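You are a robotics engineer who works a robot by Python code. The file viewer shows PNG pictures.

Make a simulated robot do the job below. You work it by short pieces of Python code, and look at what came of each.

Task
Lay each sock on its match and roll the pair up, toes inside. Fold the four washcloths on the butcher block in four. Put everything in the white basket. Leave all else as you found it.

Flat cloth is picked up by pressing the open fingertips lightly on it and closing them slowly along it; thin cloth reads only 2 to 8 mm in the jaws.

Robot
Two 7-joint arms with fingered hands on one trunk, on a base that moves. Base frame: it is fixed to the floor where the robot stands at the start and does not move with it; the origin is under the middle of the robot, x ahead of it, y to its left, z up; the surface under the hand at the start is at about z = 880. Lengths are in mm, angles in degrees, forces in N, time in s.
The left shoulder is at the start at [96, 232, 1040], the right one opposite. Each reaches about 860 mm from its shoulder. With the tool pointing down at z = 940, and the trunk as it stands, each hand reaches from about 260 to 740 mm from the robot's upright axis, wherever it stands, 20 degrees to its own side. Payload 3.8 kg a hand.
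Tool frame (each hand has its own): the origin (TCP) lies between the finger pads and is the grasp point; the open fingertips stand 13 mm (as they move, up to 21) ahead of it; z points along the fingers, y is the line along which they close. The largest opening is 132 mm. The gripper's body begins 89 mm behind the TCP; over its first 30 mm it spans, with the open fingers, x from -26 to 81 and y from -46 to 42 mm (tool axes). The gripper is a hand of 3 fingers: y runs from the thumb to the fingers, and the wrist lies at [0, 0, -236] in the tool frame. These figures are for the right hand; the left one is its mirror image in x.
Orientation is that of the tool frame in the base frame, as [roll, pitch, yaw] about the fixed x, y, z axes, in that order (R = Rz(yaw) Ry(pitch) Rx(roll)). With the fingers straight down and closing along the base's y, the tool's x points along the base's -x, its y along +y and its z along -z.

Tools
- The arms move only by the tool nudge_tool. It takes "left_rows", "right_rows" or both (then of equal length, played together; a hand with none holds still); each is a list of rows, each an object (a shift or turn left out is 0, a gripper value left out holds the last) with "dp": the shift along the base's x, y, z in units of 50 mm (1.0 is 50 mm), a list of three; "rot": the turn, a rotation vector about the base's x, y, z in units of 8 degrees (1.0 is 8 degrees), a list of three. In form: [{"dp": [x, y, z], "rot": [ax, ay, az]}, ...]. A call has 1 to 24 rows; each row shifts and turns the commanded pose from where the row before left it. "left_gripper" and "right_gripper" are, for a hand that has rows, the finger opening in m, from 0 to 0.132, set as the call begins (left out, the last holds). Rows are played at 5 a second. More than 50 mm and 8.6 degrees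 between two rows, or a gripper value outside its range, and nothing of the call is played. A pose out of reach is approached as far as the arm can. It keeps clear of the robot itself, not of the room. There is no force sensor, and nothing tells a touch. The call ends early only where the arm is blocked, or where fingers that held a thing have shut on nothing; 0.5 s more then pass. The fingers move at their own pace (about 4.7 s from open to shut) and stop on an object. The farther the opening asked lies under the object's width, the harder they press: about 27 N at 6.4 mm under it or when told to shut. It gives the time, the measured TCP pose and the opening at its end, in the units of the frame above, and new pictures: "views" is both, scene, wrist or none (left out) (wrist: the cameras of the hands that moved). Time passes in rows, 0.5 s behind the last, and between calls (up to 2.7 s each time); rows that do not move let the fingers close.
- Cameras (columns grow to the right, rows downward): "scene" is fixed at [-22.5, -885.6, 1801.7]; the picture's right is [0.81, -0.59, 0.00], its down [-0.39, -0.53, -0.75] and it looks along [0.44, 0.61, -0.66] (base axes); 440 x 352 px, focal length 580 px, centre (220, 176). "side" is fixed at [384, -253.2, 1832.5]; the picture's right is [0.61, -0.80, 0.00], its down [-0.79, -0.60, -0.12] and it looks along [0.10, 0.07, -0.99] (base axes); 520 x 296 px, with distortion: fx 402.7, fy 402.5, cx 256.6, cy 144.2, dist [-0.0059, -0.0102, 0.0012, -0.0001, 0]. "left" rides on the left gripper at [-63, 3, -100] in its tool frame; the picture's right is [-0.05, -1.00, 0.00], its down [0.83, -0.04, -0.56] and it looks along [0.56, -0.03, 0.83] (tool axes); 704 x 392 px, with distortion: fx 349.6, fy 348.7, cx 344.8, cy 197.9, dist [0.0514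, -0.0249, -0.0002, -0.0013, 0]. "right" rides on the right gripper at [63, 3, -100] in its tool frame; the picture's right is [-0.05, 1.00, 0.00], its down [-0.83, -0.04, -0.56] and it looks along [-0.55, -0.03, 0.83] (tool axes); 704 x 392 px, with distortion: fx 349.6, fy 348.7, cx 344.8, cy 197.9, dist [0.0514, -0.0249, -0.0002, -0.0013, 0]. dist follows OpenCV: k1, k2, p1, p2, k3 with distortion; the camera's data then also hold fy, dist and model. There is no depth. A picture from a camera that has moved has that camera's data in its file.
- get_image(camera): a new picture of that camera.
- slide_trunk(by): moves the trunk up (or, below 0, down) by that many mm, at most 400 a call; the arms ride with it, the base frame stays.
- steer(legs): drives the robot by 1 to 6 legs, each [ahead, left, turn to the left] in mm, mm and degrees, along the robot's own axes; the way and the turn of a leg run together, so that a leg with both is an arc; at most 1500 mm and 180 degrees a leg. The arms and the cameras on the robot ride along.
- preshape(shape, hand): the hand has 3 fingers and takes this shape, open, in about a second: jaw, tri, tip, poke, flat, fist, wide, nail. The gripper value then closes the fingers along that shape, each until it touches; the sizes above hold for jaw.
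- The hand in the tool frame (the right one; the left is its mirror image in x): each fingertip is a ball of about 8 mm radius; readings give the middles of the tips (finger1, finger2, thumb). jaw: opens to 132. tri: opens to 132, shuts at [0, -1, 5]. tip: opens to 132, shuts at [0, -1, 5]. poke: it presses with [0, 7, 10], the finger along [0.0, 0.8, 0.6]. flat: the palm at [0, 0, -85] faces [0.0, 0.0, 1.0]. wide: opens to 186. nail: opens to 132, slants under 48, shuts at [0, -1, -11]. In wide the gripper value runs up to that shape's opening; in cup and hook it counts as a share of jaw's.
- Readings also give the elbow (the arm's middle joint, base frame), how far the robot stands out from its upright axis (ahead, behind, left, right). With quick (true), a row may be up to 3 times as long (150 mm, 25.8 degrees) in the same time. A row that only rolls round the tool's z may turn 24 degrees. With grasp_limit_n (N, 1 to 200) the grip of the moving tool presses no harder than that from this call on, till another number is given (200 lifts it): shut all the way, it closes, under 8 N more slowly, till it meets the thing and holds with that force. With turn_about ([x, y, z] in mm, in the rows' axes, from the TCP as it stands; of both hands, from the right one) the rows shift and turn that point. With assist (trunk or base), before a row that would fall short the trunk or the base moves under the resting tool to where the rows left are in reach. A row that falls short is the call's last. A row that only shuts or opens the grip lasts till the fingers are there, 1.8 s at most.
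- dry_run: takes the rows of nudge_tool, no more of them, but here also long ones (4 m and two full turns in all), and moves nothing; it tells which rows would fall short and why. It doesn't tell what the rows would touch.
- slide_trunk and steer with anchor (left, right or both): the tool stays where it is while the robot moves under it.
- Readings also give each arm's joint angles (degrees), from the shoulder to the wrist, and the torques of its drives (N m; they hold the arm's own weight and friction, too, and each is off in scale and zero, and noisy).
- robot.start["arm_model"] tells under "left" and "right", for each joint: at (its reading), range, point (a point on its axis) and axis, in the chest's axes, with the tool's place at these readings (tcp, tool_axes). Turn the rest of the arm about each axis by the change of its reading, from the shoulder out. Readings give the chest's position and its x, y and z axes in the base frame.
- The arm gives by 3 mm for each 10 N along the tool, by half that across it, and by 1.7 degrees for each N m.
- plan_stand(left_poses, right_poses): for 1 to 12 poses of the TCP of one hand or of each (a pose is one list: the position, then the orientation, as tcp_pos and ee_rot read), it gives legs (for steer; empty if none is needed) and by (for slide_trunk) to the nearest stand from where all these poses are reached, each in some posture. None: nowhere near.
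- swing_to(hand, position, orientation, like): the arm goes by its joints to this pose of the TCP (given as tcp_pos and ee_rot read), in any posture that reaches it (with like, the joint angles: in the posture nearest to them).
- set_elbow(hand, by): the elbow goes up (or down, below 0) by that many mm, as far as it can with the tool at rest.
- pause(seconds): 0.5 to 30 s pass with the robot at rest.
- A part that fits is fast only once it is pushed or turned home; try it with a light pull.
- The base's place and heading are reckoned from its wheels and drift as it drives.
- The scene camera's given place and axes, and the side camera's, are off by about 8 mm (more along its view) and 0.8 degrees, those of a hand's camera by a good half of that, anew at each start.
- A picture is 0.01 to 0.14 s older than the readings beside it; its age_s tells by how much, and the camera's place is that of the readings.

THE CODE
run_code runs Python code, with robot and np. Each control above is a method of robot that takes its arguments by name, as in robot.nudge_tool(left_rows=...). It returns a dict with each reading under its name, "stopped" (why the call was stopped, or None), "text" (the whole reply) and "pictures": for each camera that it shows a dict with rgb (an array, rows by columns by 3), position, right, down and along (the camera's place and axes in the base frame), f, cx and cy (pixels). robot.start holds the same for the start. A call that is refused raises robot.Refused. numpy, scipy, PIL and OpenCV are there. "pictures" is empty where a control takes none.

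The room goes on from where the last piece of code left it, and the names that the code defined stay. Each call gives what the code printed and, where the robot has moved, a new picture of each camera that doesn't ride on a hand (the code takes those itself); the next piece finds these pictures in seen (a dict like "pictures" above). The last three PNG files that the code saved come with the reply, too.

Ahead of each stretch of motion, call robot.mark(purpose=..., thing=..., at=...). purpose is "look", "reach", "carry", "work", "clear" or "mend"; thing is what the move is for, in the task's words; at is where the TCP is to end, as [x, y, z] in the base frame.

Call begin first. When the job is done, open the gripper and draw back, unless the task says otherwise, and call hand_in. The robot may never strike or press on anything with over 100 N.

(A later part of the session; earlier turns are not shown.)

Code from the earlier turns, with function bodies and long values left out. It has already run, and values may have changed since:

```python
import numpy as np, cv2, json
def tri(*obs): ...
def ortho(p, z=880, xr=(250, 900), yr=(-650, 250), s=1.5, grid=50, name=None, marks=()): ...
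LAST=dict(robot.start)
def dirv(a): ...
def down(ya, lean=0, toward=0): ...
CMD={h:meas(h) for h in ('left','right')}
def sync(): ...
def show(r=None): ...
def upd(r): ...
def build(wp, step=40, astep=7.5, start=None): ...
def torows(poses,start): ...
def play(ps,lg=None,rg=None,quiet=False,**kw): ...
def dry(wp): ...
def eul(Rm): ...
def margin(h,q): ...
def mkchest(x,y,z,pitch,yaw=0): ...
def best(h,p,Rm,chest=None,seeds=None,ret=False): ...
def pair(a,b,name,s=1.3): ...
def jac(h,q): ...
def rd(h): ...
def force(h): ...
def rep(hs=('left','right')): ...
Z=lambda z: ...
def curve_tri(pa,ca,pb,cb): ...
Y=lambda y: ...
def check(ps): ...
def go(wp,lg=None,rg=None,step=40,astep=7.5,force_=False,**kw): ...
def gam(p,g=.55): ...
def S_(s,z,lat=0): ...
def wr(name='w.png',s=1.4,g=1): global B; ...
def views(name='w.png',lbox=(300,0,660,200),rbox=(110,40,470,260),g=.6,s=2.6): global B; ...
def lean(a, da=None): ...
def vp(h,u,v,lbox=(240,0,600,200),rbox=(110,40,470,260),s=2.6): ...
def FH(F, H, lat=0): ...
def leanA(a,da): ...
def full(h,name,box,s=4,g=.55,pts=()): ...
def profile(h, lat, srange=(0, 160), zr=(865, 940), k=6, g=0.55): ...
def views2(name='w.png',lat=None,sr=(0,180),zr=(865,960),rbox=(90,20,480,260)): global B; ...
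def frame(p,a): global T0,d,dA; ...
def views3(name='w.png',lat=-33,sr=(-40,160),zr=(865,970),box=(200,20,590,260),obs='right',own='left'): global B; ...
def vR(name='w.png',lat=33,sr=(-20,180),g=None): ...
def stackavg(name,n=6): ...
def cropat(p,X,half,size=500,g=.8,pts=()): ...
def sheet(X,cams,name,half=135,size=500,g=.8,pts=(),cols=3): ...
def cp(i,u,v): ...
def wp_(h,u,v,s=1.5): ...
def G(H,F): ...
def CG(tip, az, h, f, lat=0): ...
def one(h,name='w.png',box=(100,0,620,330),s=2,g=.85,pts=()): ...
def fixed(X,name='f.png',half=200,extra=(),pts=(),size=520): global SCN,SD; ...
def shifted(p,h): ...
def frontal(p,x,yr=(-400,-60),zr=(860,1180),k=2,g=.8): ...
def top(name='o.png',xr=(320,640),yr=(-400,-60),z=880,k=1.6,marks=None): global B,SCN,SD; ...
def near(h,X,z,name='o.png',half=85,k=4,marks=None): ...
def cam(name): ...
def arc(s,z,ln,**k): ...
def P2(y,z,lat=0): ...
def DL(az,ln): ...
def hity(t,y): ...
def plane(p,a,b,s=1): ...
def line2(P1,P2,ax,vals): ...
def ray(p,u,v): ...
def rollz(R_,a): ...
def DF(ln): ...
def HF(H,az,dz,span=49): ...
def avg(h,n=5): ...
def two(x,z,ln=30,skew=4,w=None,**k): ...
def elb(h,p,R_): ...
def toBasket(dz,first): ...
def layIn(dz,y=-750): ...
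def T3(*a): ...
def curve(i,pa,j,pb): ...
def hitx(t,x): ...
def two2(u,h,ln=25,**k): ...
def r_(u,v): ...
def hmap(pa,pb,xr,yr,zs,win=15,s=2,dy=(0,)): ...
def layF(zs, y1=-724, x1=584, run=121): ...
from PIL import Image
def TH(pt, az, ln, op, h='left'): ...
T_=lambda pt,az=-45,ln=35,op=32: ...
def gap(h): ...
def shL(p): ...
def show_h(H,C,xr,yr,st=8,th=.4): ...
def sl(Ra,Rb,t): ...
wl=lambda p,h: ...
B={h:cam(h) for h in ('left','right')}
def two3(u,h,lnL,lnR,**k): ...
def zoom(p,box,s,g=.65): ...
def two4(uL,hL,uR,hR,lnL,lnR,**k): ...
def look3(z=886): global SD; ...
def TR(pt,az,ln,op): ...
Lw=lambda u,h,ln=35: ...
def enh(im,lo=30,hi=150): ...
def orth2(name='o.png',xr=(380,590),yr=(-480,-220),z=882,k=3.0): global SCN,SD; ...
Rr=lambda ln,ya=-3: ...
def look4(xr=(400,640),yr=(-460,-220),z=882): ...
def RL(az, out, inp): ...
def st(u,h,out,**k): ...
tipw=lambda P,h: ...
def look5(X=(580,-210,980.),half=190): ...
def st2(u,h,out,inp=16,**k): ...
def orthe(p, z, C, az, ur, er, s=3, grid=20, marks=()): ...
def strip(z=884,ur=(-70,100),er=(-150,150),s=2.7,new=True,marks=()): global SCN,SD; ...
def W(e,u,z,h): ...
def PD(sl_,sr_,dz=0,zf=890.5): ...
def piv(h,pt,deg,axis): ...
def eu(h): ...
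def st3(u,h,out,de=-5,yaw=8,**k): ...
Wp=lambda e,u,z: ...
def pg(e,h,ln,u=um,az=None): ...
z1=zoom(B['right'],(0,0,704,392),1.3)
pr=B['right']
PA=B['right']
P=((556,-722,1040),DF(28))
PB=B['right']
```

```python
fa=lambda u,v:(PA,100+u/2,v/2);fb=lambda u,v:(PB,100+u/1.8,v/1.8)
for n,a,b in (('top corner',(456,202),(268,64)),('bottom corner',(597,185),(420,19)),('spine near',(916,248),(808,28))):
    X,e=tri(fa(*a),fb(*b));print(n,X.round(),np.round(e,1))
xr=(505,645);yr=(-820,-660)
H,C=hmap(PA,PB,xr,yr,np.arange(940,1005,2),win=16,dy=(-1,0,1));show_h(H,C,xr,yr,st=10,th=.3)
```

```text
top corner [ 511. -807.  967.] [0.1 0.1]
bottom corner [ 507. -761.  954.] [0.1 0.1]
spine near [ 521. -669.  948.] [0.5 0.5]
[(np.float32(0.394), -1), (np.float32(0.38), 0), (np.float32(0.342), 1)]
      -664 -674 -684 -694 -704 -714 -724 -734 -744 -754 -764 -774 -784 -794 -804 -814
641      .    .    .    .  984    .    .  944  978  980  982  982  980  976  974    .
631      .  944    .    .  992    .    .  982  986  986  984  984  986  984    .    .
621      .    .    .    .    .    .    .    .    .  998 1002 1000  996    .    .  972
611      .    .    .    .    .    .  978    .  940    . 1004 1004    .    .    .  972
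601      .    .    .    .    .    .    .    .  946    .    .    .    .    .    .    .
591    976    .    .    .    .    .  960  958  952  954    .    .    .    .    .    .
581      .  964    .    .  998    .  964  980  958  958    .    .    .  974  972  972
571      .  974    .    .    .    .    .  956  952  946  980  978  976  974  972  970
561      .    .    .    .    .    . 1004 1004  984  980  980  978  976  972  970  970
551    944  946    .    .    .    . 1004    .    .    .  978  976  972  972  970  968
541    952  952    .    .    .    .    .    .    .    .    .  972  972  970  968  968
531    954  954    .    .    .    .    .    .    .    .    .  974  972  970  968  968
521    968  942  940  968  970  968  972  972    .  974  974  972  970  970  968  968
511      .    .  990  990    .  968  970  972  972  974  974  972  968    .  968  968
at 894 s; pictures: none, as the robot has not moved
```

```python
ft=np.array(LAST['right_fingertips'])[:2].mean(0);print(ft)
def FB(pt,ln=28): R=DF(ln);return (np.array(pt,float)-R@ft,R)
go([{'right':FB((546,-750,998)),'n':2},{'right':FB((547,-746,981)),'n':2},{'right':FB((549,-726,977)),'n':3}])
B['right']=avg('right',4);PC=B['right'];Image.fromarray(zoom(PC,(60,0,650,392),1.7,.7)).save('z1.png')
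SD=stackavg('side',8)
Image.fromarray(np.hstack([ortho(gam(PC,.8),968,(460,680),(-850,-620),2.6,grid=20),ortho(gam(SD,.8),960,(468,688),(-863,-633),2.6,grid=20)])).save('o.png')
```

```text
[-0.6  9.6  3.2]
t 895.9 stopped: None base [-17.0, -228.2, 0.1] chest [35.1, -225.1, 1023.2]
  left [ 399.6  166.2 1094.8] err [-0.4  1.2 -0.2] 0.3 open 24.8 q [142, 113, -61, 129, -84, 107, -111] tq [4.86, -2.73, 3.41, -2.71]
  right [ 547.7 -733.1  984.2] err [ 0.1 -0.3 -0.1] 0.2 open 13.3 q [148, 82, -111, 74, -92, 103, 111] tq [10.08, -1.89, 7.74, -3.2]
at 896 s; pictures: scene, side, z1.png, o.png
```

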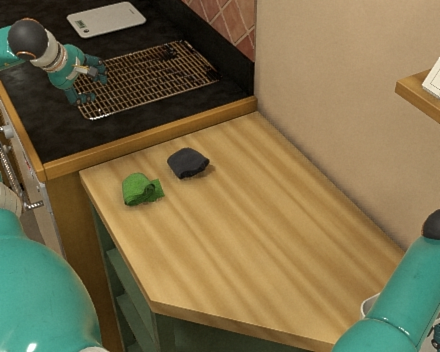

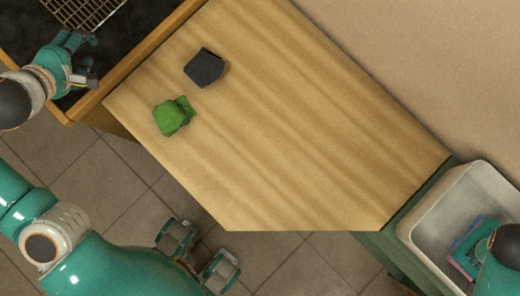

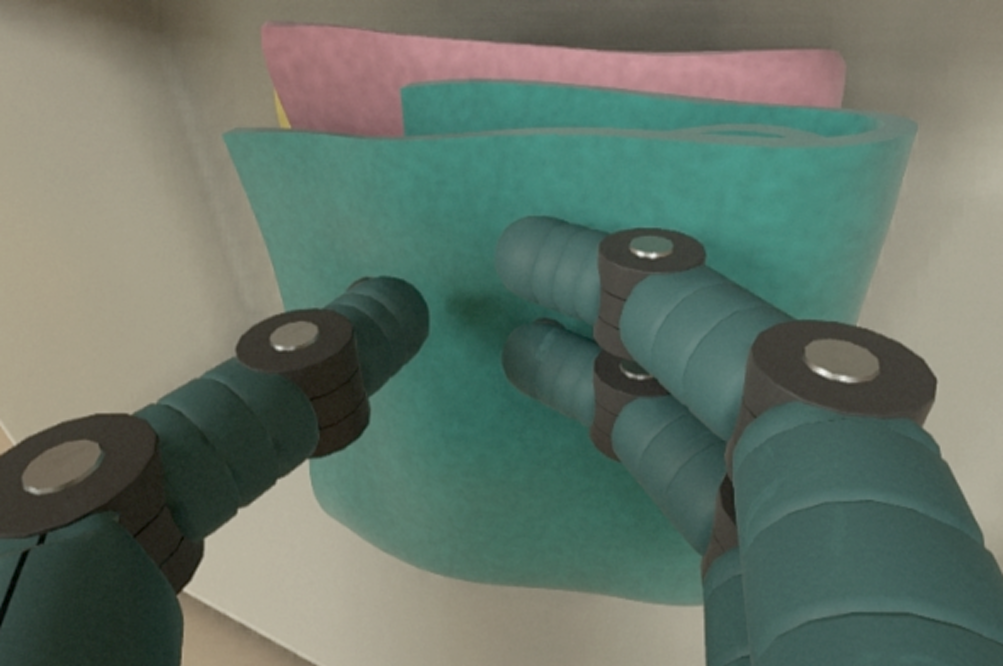

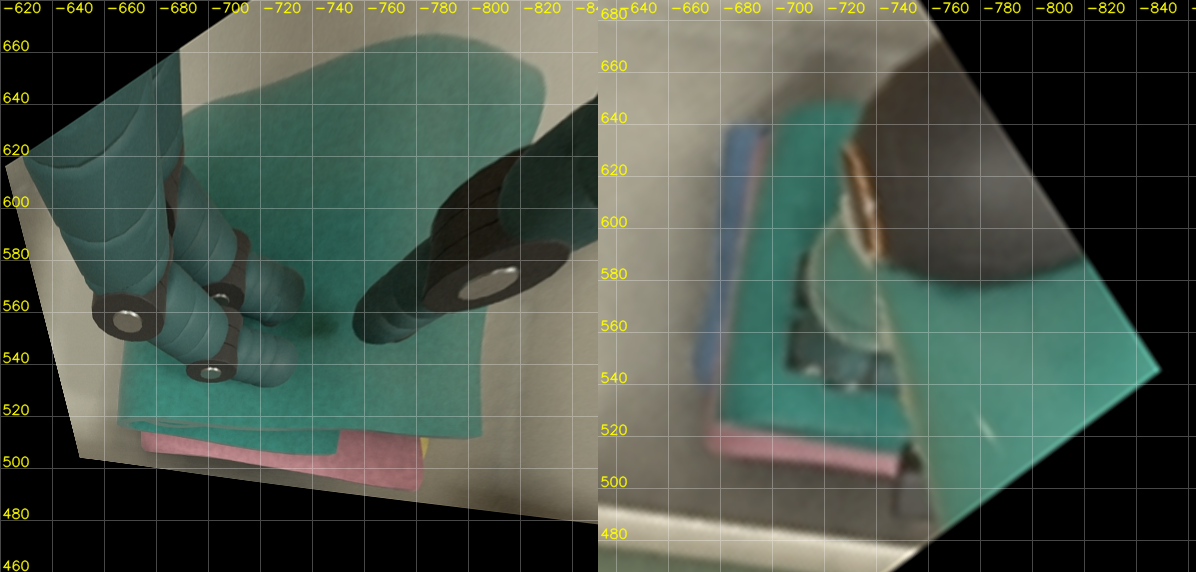

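```python
go([{'right':FB((549,-727,967)),'n':2},{'right':FB((551,-709,963)),'n':3}])
def lookb():
    global SD,PC
    B['right']=avg('right',4);PC=B['right'];Image.fromarray(zoom(PC,(60,0,650,392),1.7,.7)).save('z1.png')
    SD=stackavg('side',8)
    Image.fromarray(np.hstack([ortho(gam(PC,.8),964,(460,680),(-850,-620),2.6,grid=20),ortho(gam(SD,.8),955,(468,688),(-863,-633),2.6,grid=20)])).save('o.png')
lookb()
```

```text
t 898.2 stopped: None base [-17.0, -228.2, 0.1] chest [35.5, -225.3, 1022.4]
  left [ 399.5  166.2 1094.8] err [-0.5  1.2 -0.2] 0.3 open 24.8 q [142, 113, -61, 129, -84, 107, -111] tq [4.73, -2.54, 3.3, -3.0]
  right [ 549.9 -715.4  969.4] err [ 0.3  0.4 -0.9] 0.3 open 13.9 q [148, 81, -114, 76, -90, 102, 114] tq [10.19, -1.67, 7.74, -2.7]
at 898 s; pictures: scene, side, z1.png, o.png
```

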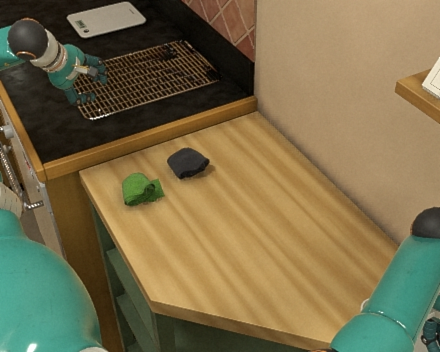

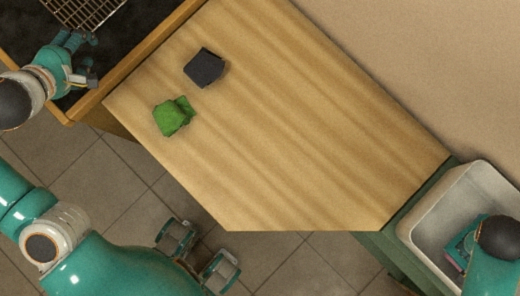

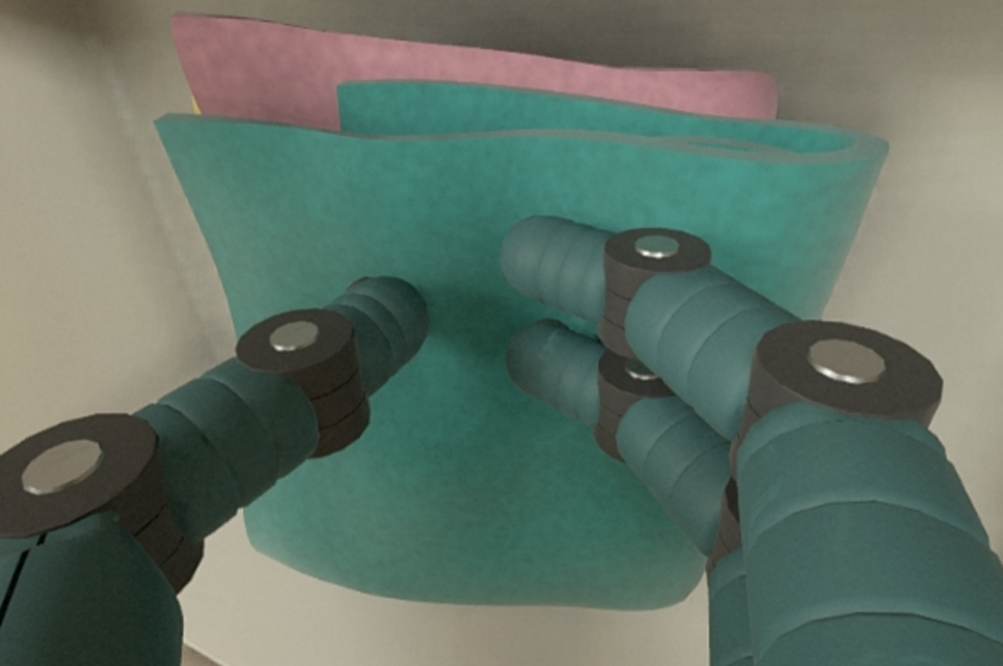

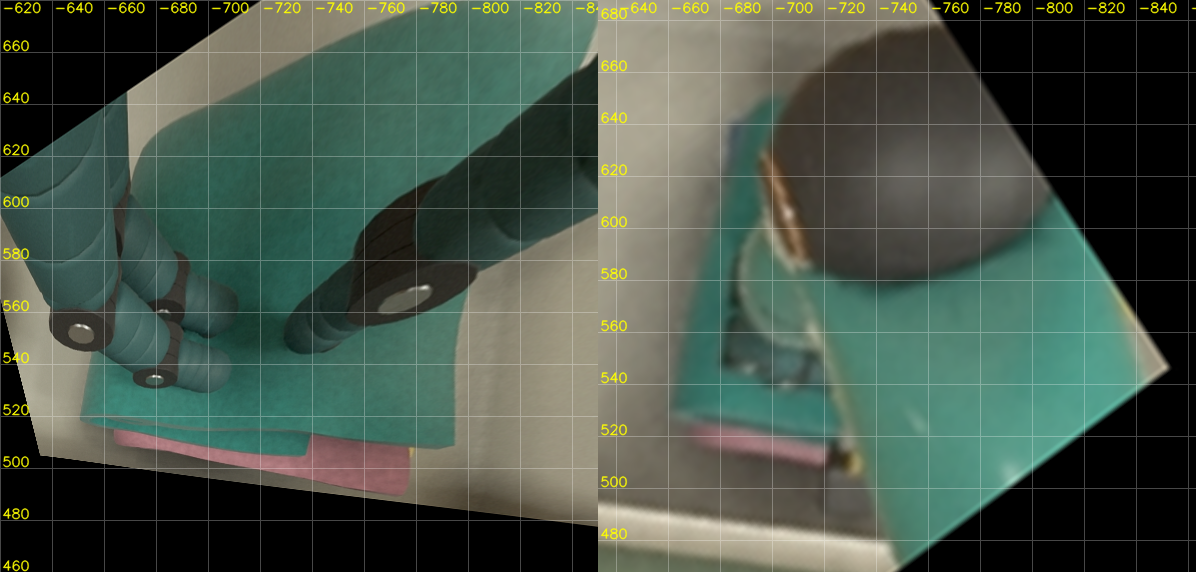

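```python
go([{'right':FB((551,-713,985)),'n':2},{'right':((566,-690,1012),down(78,26,-102)),'n':3}],rg=42,grasp_limit_n=200)
lookb();PD1=PC
```

```text
t 899.7 stopped: None base [-17.0, -228.2, 0.1] chest [35.5, -225.3, 1022.4]
  left [ 399.6  166.2 1094.9] err [-0.4  1.2 -0.1] 0.3 open 24.8 q [142, 113, -61, 129, -84, 107, -111] tq [4.89, -2.49, 3.2, -2.92]
  right [ 566.  -690.  1011.3] err [ 0.   0.  -0.7] 0.2 open 42.2 q [149, 73, -111, 64, -87, 108, 114] tq [10.96, -0.98, 6.84, -2.75]
at 900 s; pictures: scene, side, z1.png, o.png
```

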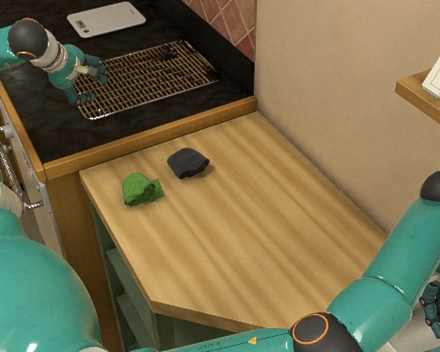

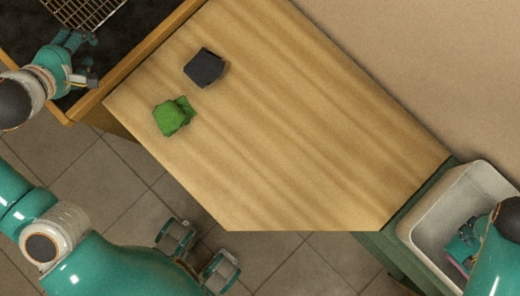

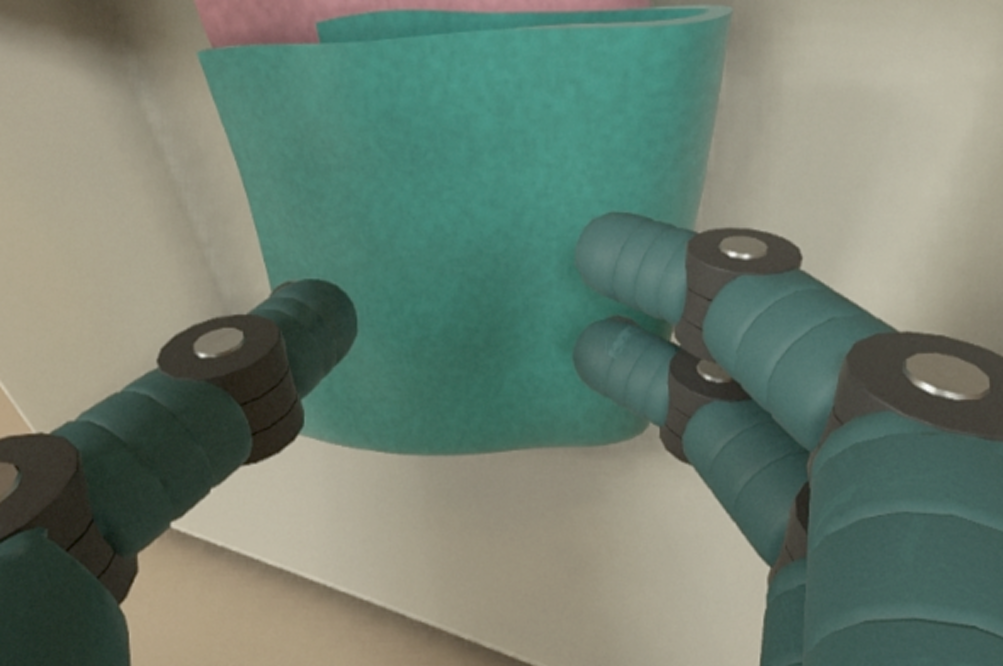

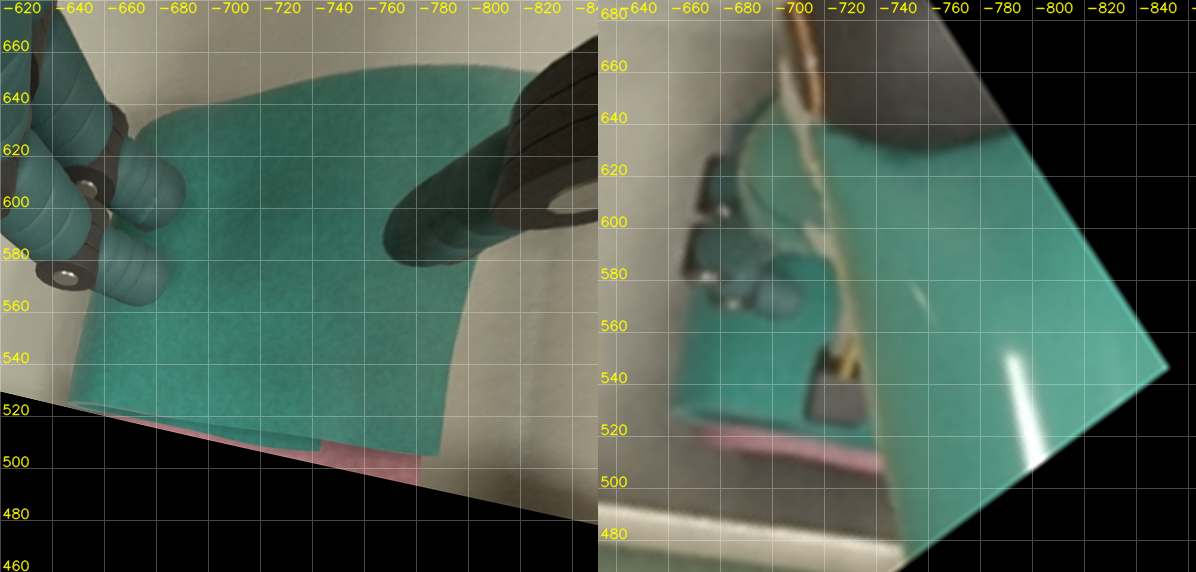

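```python
sp=np.array([580,-660,0.])
(Pg,Rg),op=G(sp-45*dirv(77)+Z(962),sp+11*dirv(77)+Z(941));print(Pg,op)
elb('right',Pg,Rg)
robot.mark(purpose='mend',thing='teal washcloth',at=list(Pg.round()))
go([{'right':(Pg+Z(26)+6*dirv(77),Rg),'n':2},{'right':(Pg,Rg),'n':3}],quiet=True)
B['right']=avg('right',3);z0=zoom(B['right'],(100,0,600,330),1.3)
go([{'right':(Pg,Rg),'n':3},{'right':(Pg+Z(3),Rg),'n':4}],rg=0,grasp_limit_n=25)
print(gap('right'))
B['right']=avg('right',3);z1=zoom(B['right'],(100,0,600,330),1.3)
go([{'right':(Pg+Z(18)-3*dirv(77),Rg),'n':2},{'right':(Pg+Z(48)-16*dirv(77),Rg),'n':2}])
print(gap('right'))
lookb();Image.fromarray(np.hstack([z0,z1])).save('z2.png')
```

```text
[ 576.74189546 -674.11240121  955.36235786] 43.80802621722262
right [ 577. -674.  955.] q [ 144.   74. -110.   67.  -82.  101.  119.] minmargin 14.0 err 0.0 elbow [ 303. -656. 1161.]
t 905.1 stopped: None base [-17.0, -228.2, 0.1] chest [35.5, -225.3, 1022.4]
  left [ 399.6  166.2 1094.8] err [-0.4  1.2 -0.2] 0.3 open 24.8 q [142, 113, -61, 129, -84, 107, -111] tq [4.78, -2.69, 3.32, -2.94]
  right [ 576.6 -673.4  957.3] err [-0.1  0.7 -1.1] 0.3 open 0.0 q [143, 74, -109, 67, -83, 101, 118] tq [11.67, -0.75, 7.32, -3.36]
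-0.08748631320212821
t 907.4 stopped: None base [-17.0, -228.2, 0.1] chest [35.5, -225.4, 1022.6]
  left [ 399.6  166.1 1095. ] err [-0.4  1.1  0. ] 0.3 open 24.8 q [142, 113, -61, 129, -84, 107, -111] tq [4.48, -2.38, 3.3, -2.66]
  right [ 572.9 -689.  1003.3] err [-0.2  0.7 -0.1] 0.3 open 0.0 q [148, 74, -110, 60, -83, 105, 113] tq [10.86, -1.29, 6.75, -3.28]
7.0114258098003095
at 908 s; pictures: scene, side, z1.png, o.png, z2.png
```

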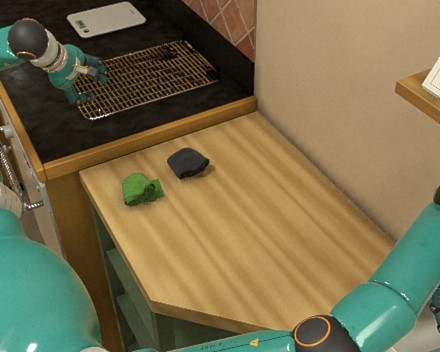

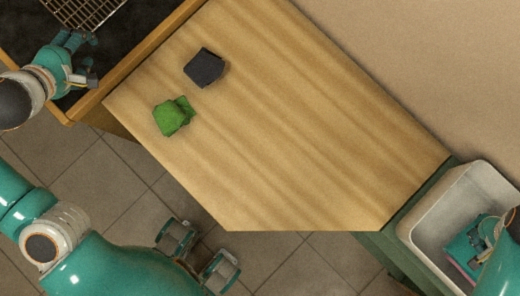

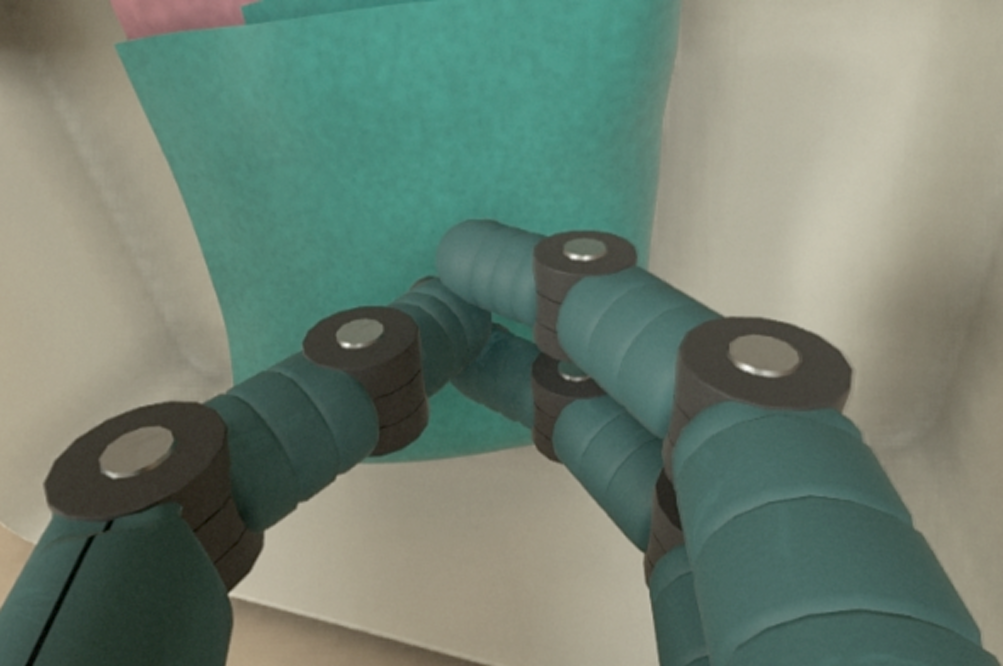

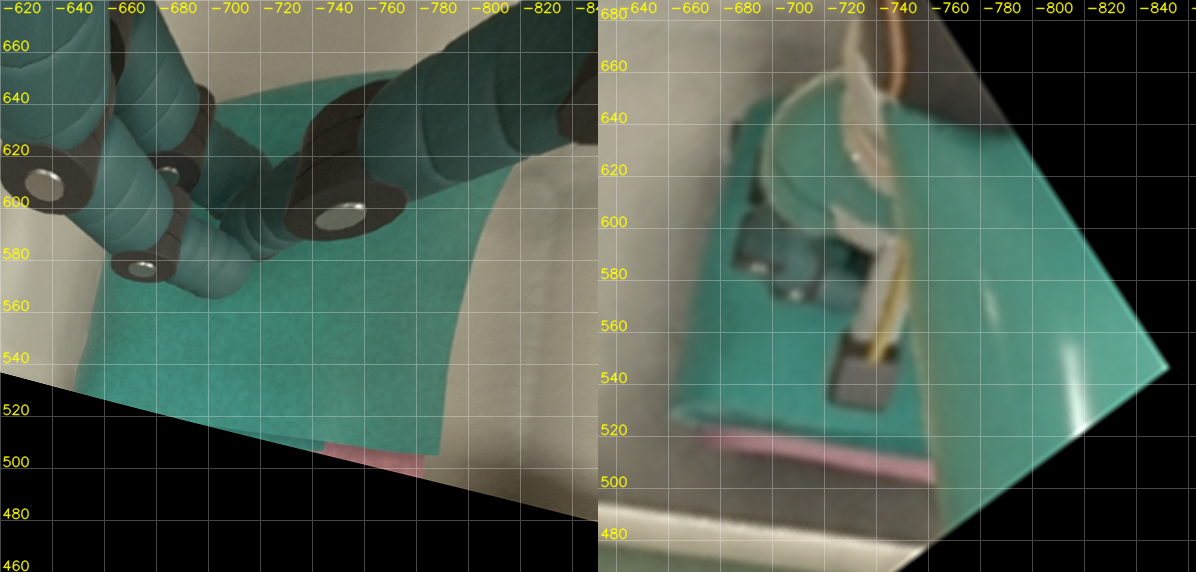

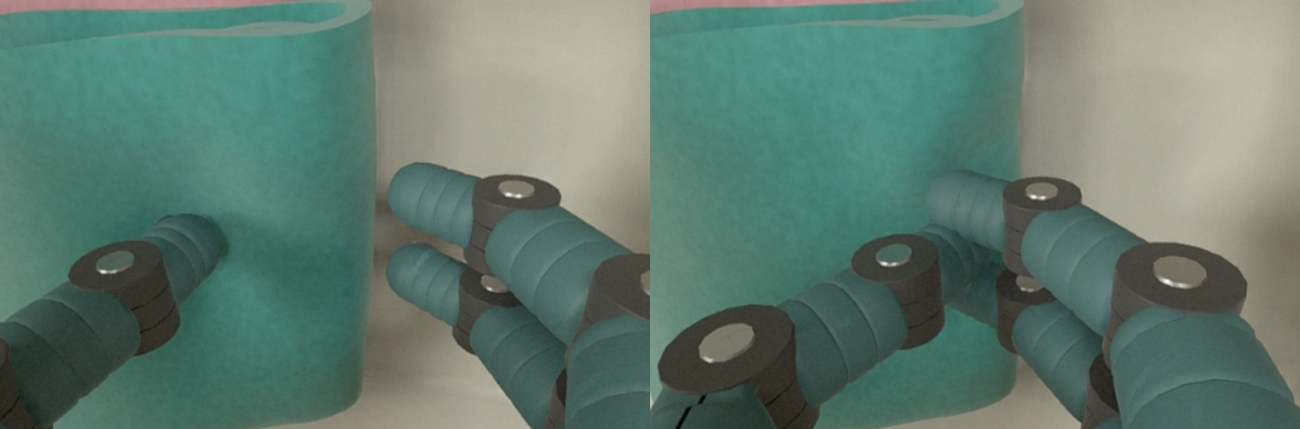

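```python
PE=PC
go([{'right':((581,-650,990),down(77,22,-103)),'n':4}],rg=44,grasp_limit_n=200)
B['right']=avg('right',6);PF=B['right'];Image.fromarray(zoom(PF,(60,0,650,392),1.7,.7)).save('z1.png')
xr=(525,605);yr=(-740,-630)
H,C=hmap(PD1,PF,xr,yr,np.arange(905,990,2),win=12,dy=(-1,0,1));show_h(H,C,xr,yr,st=6,th=.35)
```

```text
t 909.0 stopped: None base [-17.0, -228.2, 0.1] chest [35.4, -225.3, 1022.6]
  left [ 399.5  166.1 1094.9] err [-0.5  1.1 -0.1] 0.3 open 24.8 q [142, 113, -61, 129, -84, 107, -111] tq [4.91, -2.67, 3.28, -2.99]
  right [ 580.9 -649.8  989.9] err [-0.1  0.2 -0.1] 0.1 open 44.5 q [146, 70, -110, 63, -82, 105, 119] tq [11.4, -0.37, 7.02, -3.22]
[(np.float32(0.548), -1), (np.float32(0.555), 0), (np.float32(0.545), 1)]
      -634 -640 -646 -652 -658 -664 -670 -676 -682 -688 -694 -700 -706 -712 -718 -724 -730 -736
601    961  961  975  945  973  941  937    .    .  977  977    .    .    .    .  951    .  953
595      .  983  979  953    .  941    .  981    .    .  983  983    .    .    .    .    .    .
589      .    .  959  957  967  935    .  961    .    .  983    .    .    .    .  983  981  911
583    987  915  963  973  967  911    .    .    .    .    .  957    .    .    .  983  975  971
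577    977  917    .  925  923  919  913    .    .  935  933  957  959  913  909  909  967  967
571      .  917    .  925  925  919  913  909    .  957    .  961  961  965  965  969  969  969
565    969    .    .  925  925    .  909  909  915  959  961  963  967  967  969  971  971  971
559    969  959  959  927  927  959  959  961  961  963  963  965  969  969  971  971  973  973
553    969  961  929  929  927  959  961  961  963  963  965  967  969  971  971  973  973  973
547    967  965  931  929  957  959  961  963  963  965  965  967  969  971  971  973  973  973
541    915  905  935  937  955  959  961  963  963  965  967  967  969  971  973  973  975  975
535    975    .    .  957  957  959  961  963  963  965  965  967  969  971  973  975  975  975
529    987    .    .    .  957  959  961  963  963  965  965  967  971  971  975  975  975  975
at 909 s; pictures: scene, side, z1.png
```

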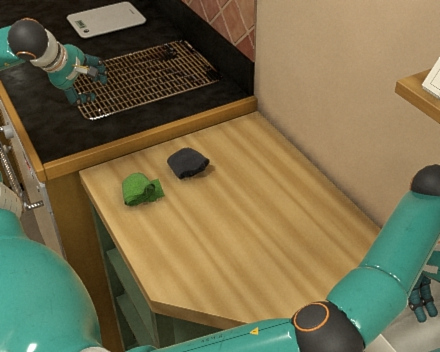

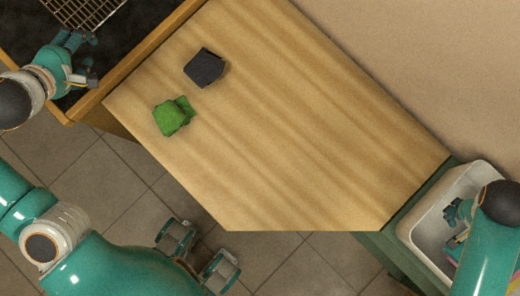

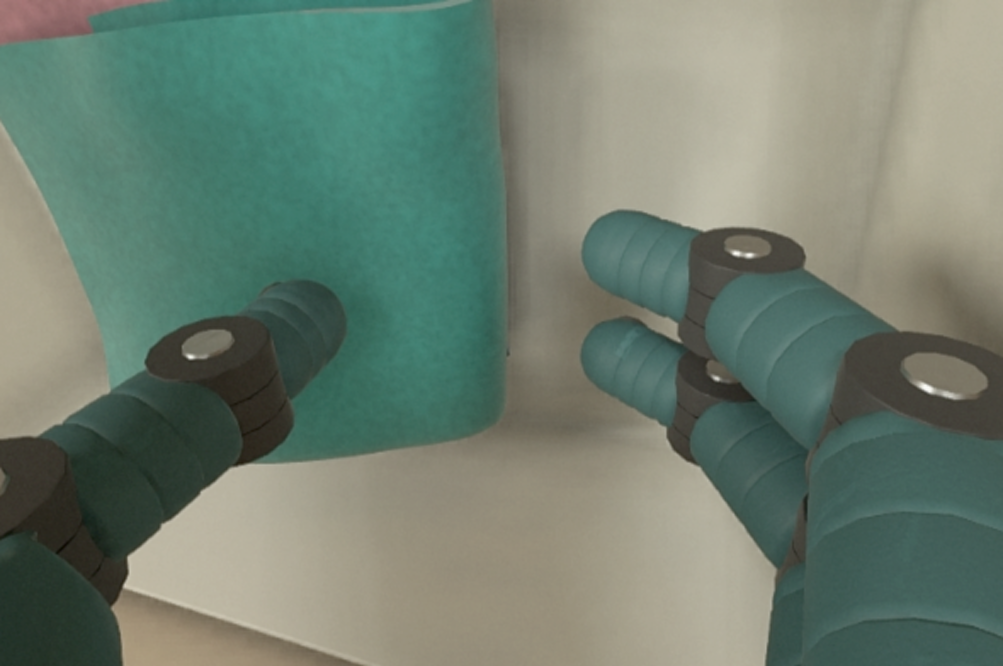

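```python
d77=dirv(77)
(Pg,Rg),op=G(np.array([570.5,-703,963]),np.array([583,-647,922.]));print(Pg,op)
elb('right',Pg,Rg)
go([{'right':(Pg+Z(24)+8*d77,Rg),'n':3},{'right':(Pg+Z(2)+3*d77,Rg),'n':2},{'right':(Pg-5*d77+Z(1),Rg),'n':2}],rg=op,grasp_limit_n=200,quiet=True)
B['right']=avg('right',3);z0=zoom(B['right'],(100,0,600,330),1.6)
Image.fromarray(z0).save('z1.png');show()
```

```text
[ 577.49720552 -671.65251929  945.57994428] 54.52127338612087
right [ 577. -672.  946.] q [ 144.   68. -118.   70.  -88.  103.  124.] minmargin 12.0 err 0.0 elbow [ 324. -628. 1165.]
t 910.8 stopped: None base [-17.0, -228.2, 0.1] chest [35.5, -225.3, 1022.5]
  left [ 399.6  166.2 1094.8] err [-0.4  1.2 -0.2] 0.3 open 24.8 q [142, 113, -61, 129, -84, 107, -111] tq [4.95, -2.47, 3.44, -3.0]
  right [ 576.5 -676.2  946. ] err [ 0.1  0.3 -0.6] 0.2 open 54.1 q [143, 69, -114, 70, -90, 104, 124] tq [12.57, 0.44, 6.51, -3.34]
at 911 s; pictures: scene, side, z1.png
```

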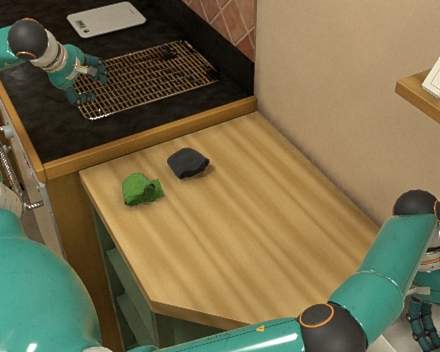

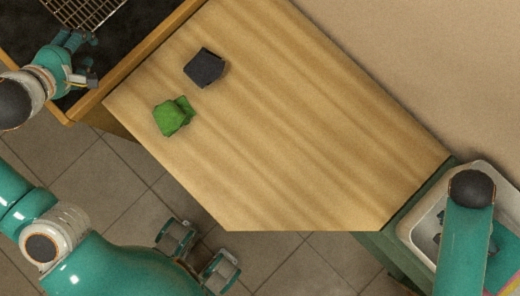

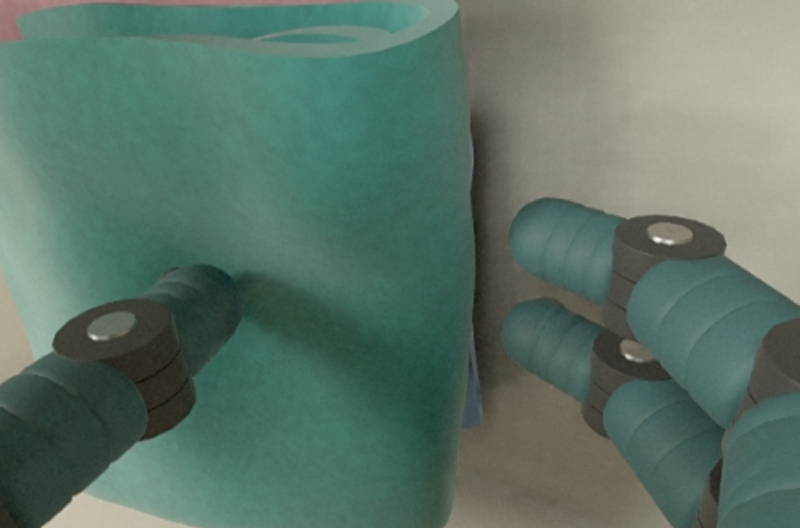

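```python
P0=CMD['right'][0];P1=P0-15*Rg[:,1]-3*d77
go([{'right':(P1,Rg),'n':6},{'right':(P1,Rg),'n':3}],rg=0,grasp_limit_n=25)
print(gap('right'))
B['right']=avg('right',3);z0=zoom(B['right'],(100,0,600,330),1.4)
if gap('right')>15:
    go([{'right':(P1+Z(16)-3*d77,Rg),'n':2},{'right':(P1+Z(46)-16*d77,Rg),'n':2}])
    print(gap('right'))
B['right']=avg('right',3);Image.fromarray(np.hstack([z0,zoom(B['right'],(100,0,600,330),1.4)])).save('z1.png')
fixed(np.array([575,-720,960.]),half=130,size=560)
```

```text
t 913.0 stopped: None base [-17.0, -228.2, 0.1] chest [35.5, -225.1, 1022.5]
  left [ 399.5  166.4 1094.8] err [-0.5  1.4 -0.2] 0.3 open 24.8 q [142, 113, -61, 129, -84, 107, -111] tq [4.84, -2.53, 3.34, -2.97]
  right [ 573.9 -690.8  955.4] err [0.9 0.6 0.1] 0.3 open 2.7 q [144, 70, -114, 69, -91, 104, 122] tq [11.47, -0.23, 6.38, -3.68]
27.453141702656573
t 915.0 stopped: None base [-17.0, -228.2, 0.1] chest [35.4, -225.3, 1022.5]
  left [ 399.5  166.2 1094.8] err [-0.5  1.2 -0.2] 0.3 open 24.8 q [142, 113, -61, 129, -84, 107, -111] tq [4.86, -2.42, 3.27, -2.91]
  right [ 569.2 -706.9 1001.6] err [-0.2  0.   0.3] 0.4 open 0.7 q [147, 71, -114, 65, -93, 108, 116] tq [11.86, -0.59, 6.37, -2.98]
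22.65209505985409
at 915 s; pictures: scene, side, z1.png, f.png
```

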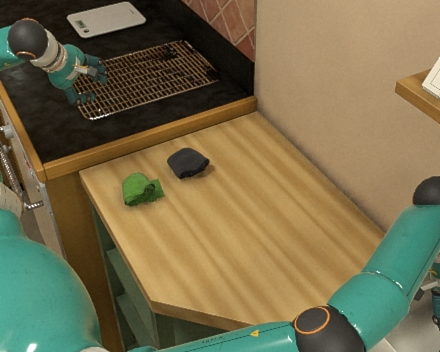

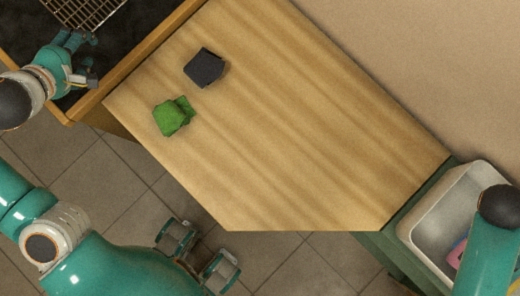

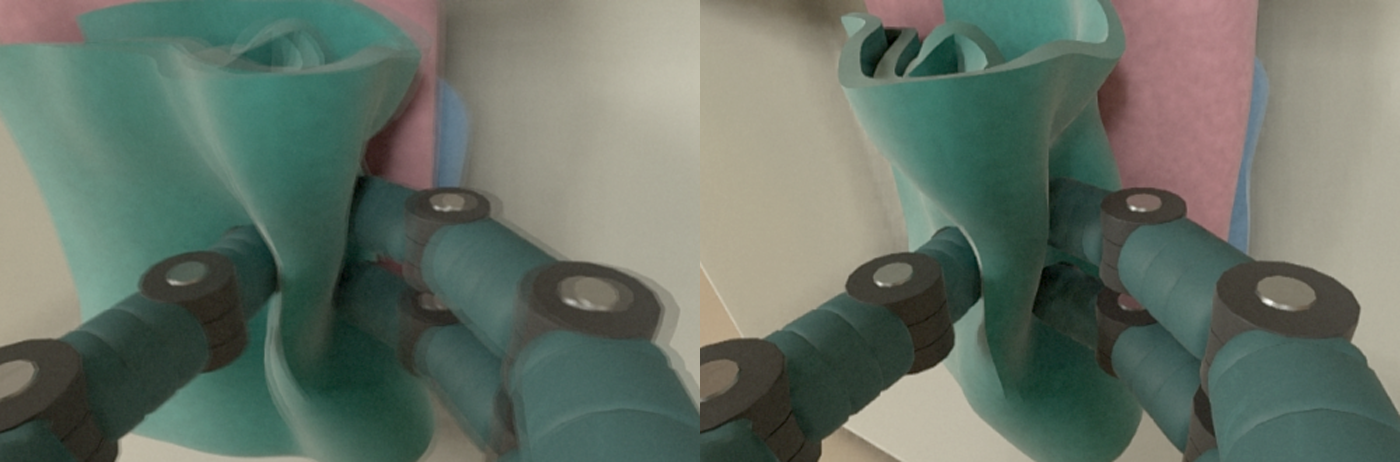

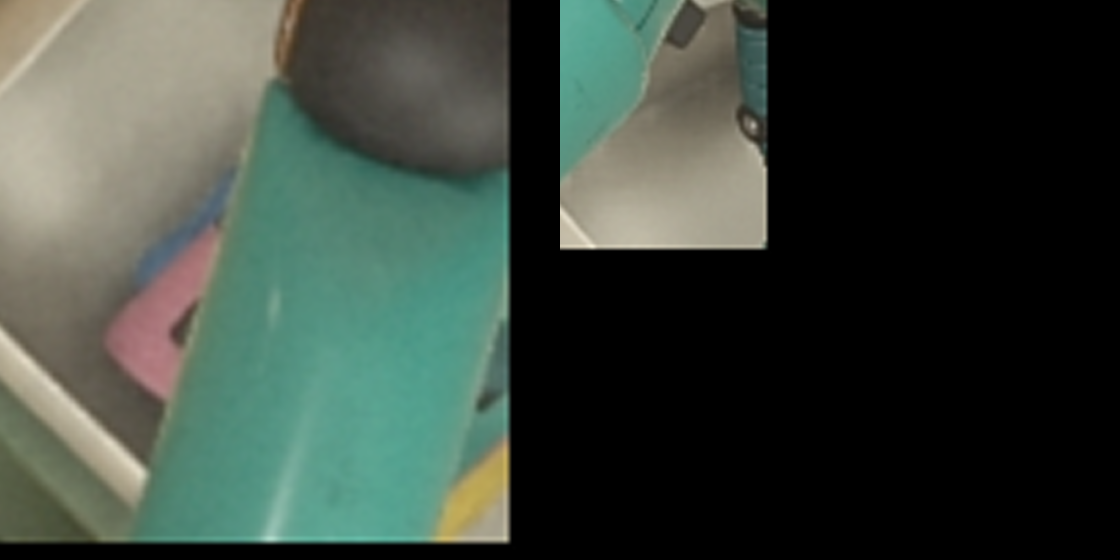

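```python
go([{'right':((566,-728,1050),down(80,34,-100)),'n':3},{'right':((560,-738,1105),down(84,38,-95)),'n':3}])
print(gap('right'))
B['right']=avg('right',3);Image.fromarray(zoom(B['right'],(0,0,704,392),1.6)).save('z1.png')
fixed(np.array([565,-740,1040.]),half=150,size=560)
```

```text
t 916.8 stopped: None base [-17.0, -228.2, 0.1] chest [35.3, -225.3, 1023.8]
  left [ 399.8  166.1 1095. ] err [-0.2  1.1  0. ] 0.3 open 24.8 q [142, 113, -61, 129, -84, 107, -111] tq [4.93, -2.97, 3.58, -2.99]
  right [ 560.4 -737.5 1104.5] err [ 0.4  0.5 -0.5] 0.3 open 1.0 q [157, 71, -115, 58, -99, 112, 98] tq [10.55, -2.6, 6.11, -2.61]
22.650388513982236
at 917 s; pictures: scene, side, z1.png, f.png
```

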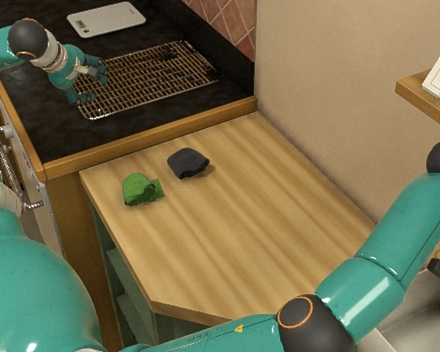

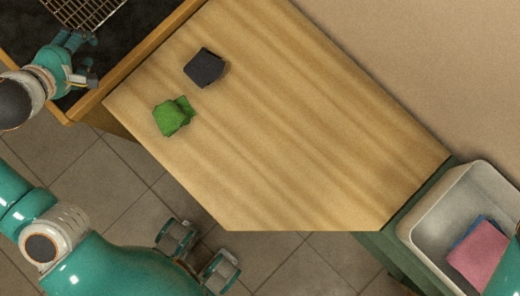

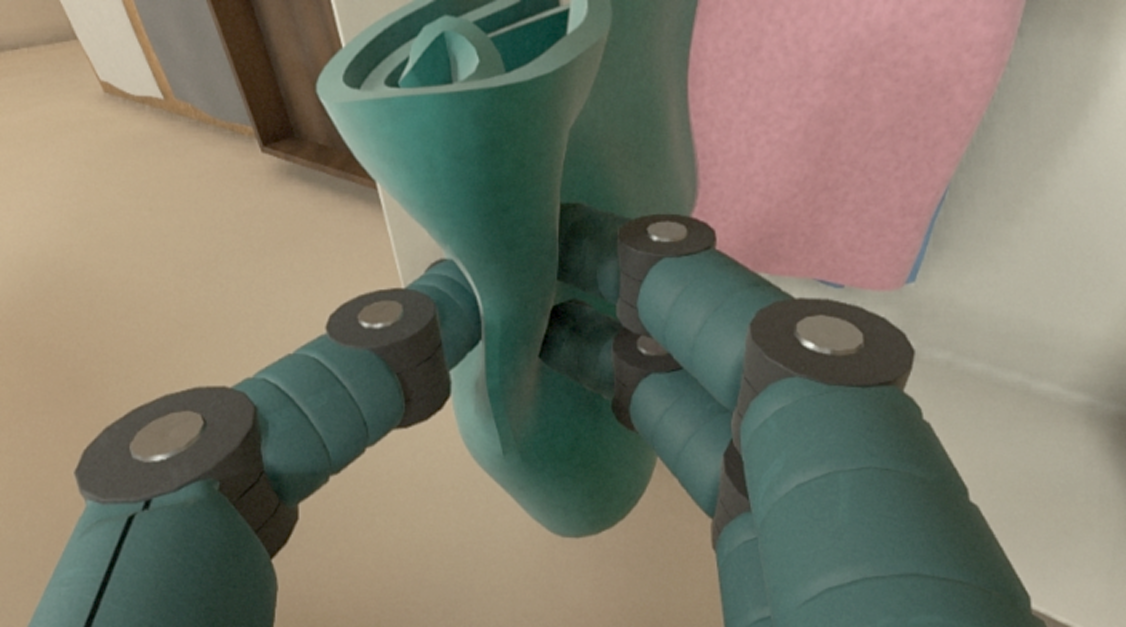

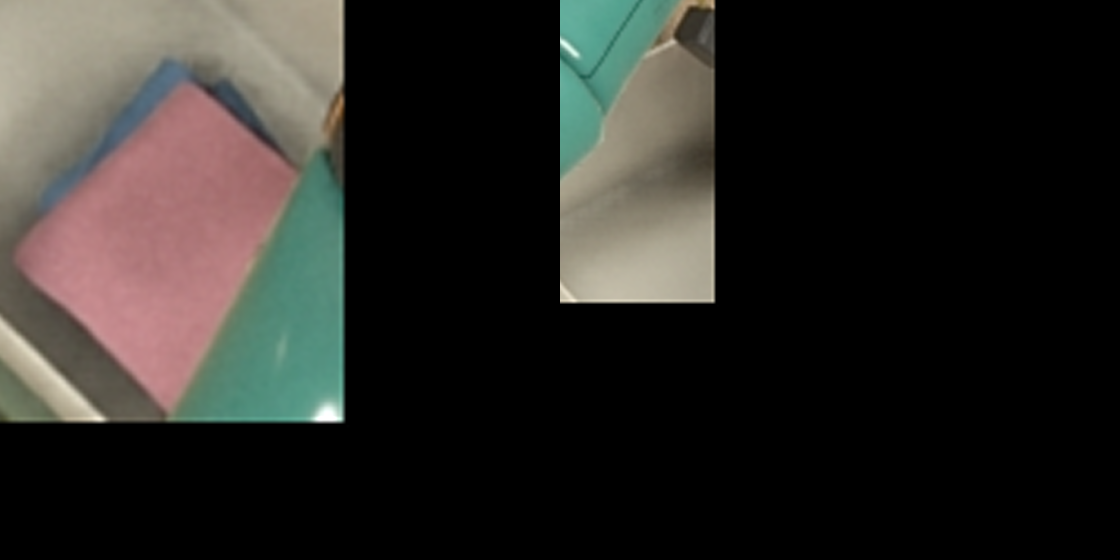

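```python
wp=[{'right':((564,-690,1136),down(95,48,-80)),'n':3},{'right':((560,-600,1148),down(110,49,-66)),'n':4},{'right':((540,-510,1150),down(122,43,-62)),'n':4},{'right':((535,-455,1130),down(130,32,-55)),'n':3}]
robot.mark(purpose='look',thing='teal washcloth',at=[535,-455,1130])
go(wp)
print(gap('right'))
SD=stackavg('side',8);SCN=stackavg('scene',14)
sheet(np.array([530,-480,1065.]),[SD,SCN],'s.png',half=105,size=760,g=.7,cols=2)
```

```text
t 920.6 stopped: None base [-17.0, -228.2, 0.1] chest [35.1, -225.3, 1024.1]
  left [ 399.6  166.  1095.1] err [-0.4  1.   0.1] 0.3 open 24.8 q [142, 113, -61, 129, -84, 107, -111] tq [4.82, -2.4, 3.33, -2.96]
  right [ 534.9 -454.5 1129.1] err [-0.1  0.5 -0.9] 0.4 open 1.4 q [165, 62, -100, 86, -81, 110, 98] tq [10.0, 0.08, 7.28, -4.11]
21.056980020807675
at 922 s; pictures: scene, side, s.png
```

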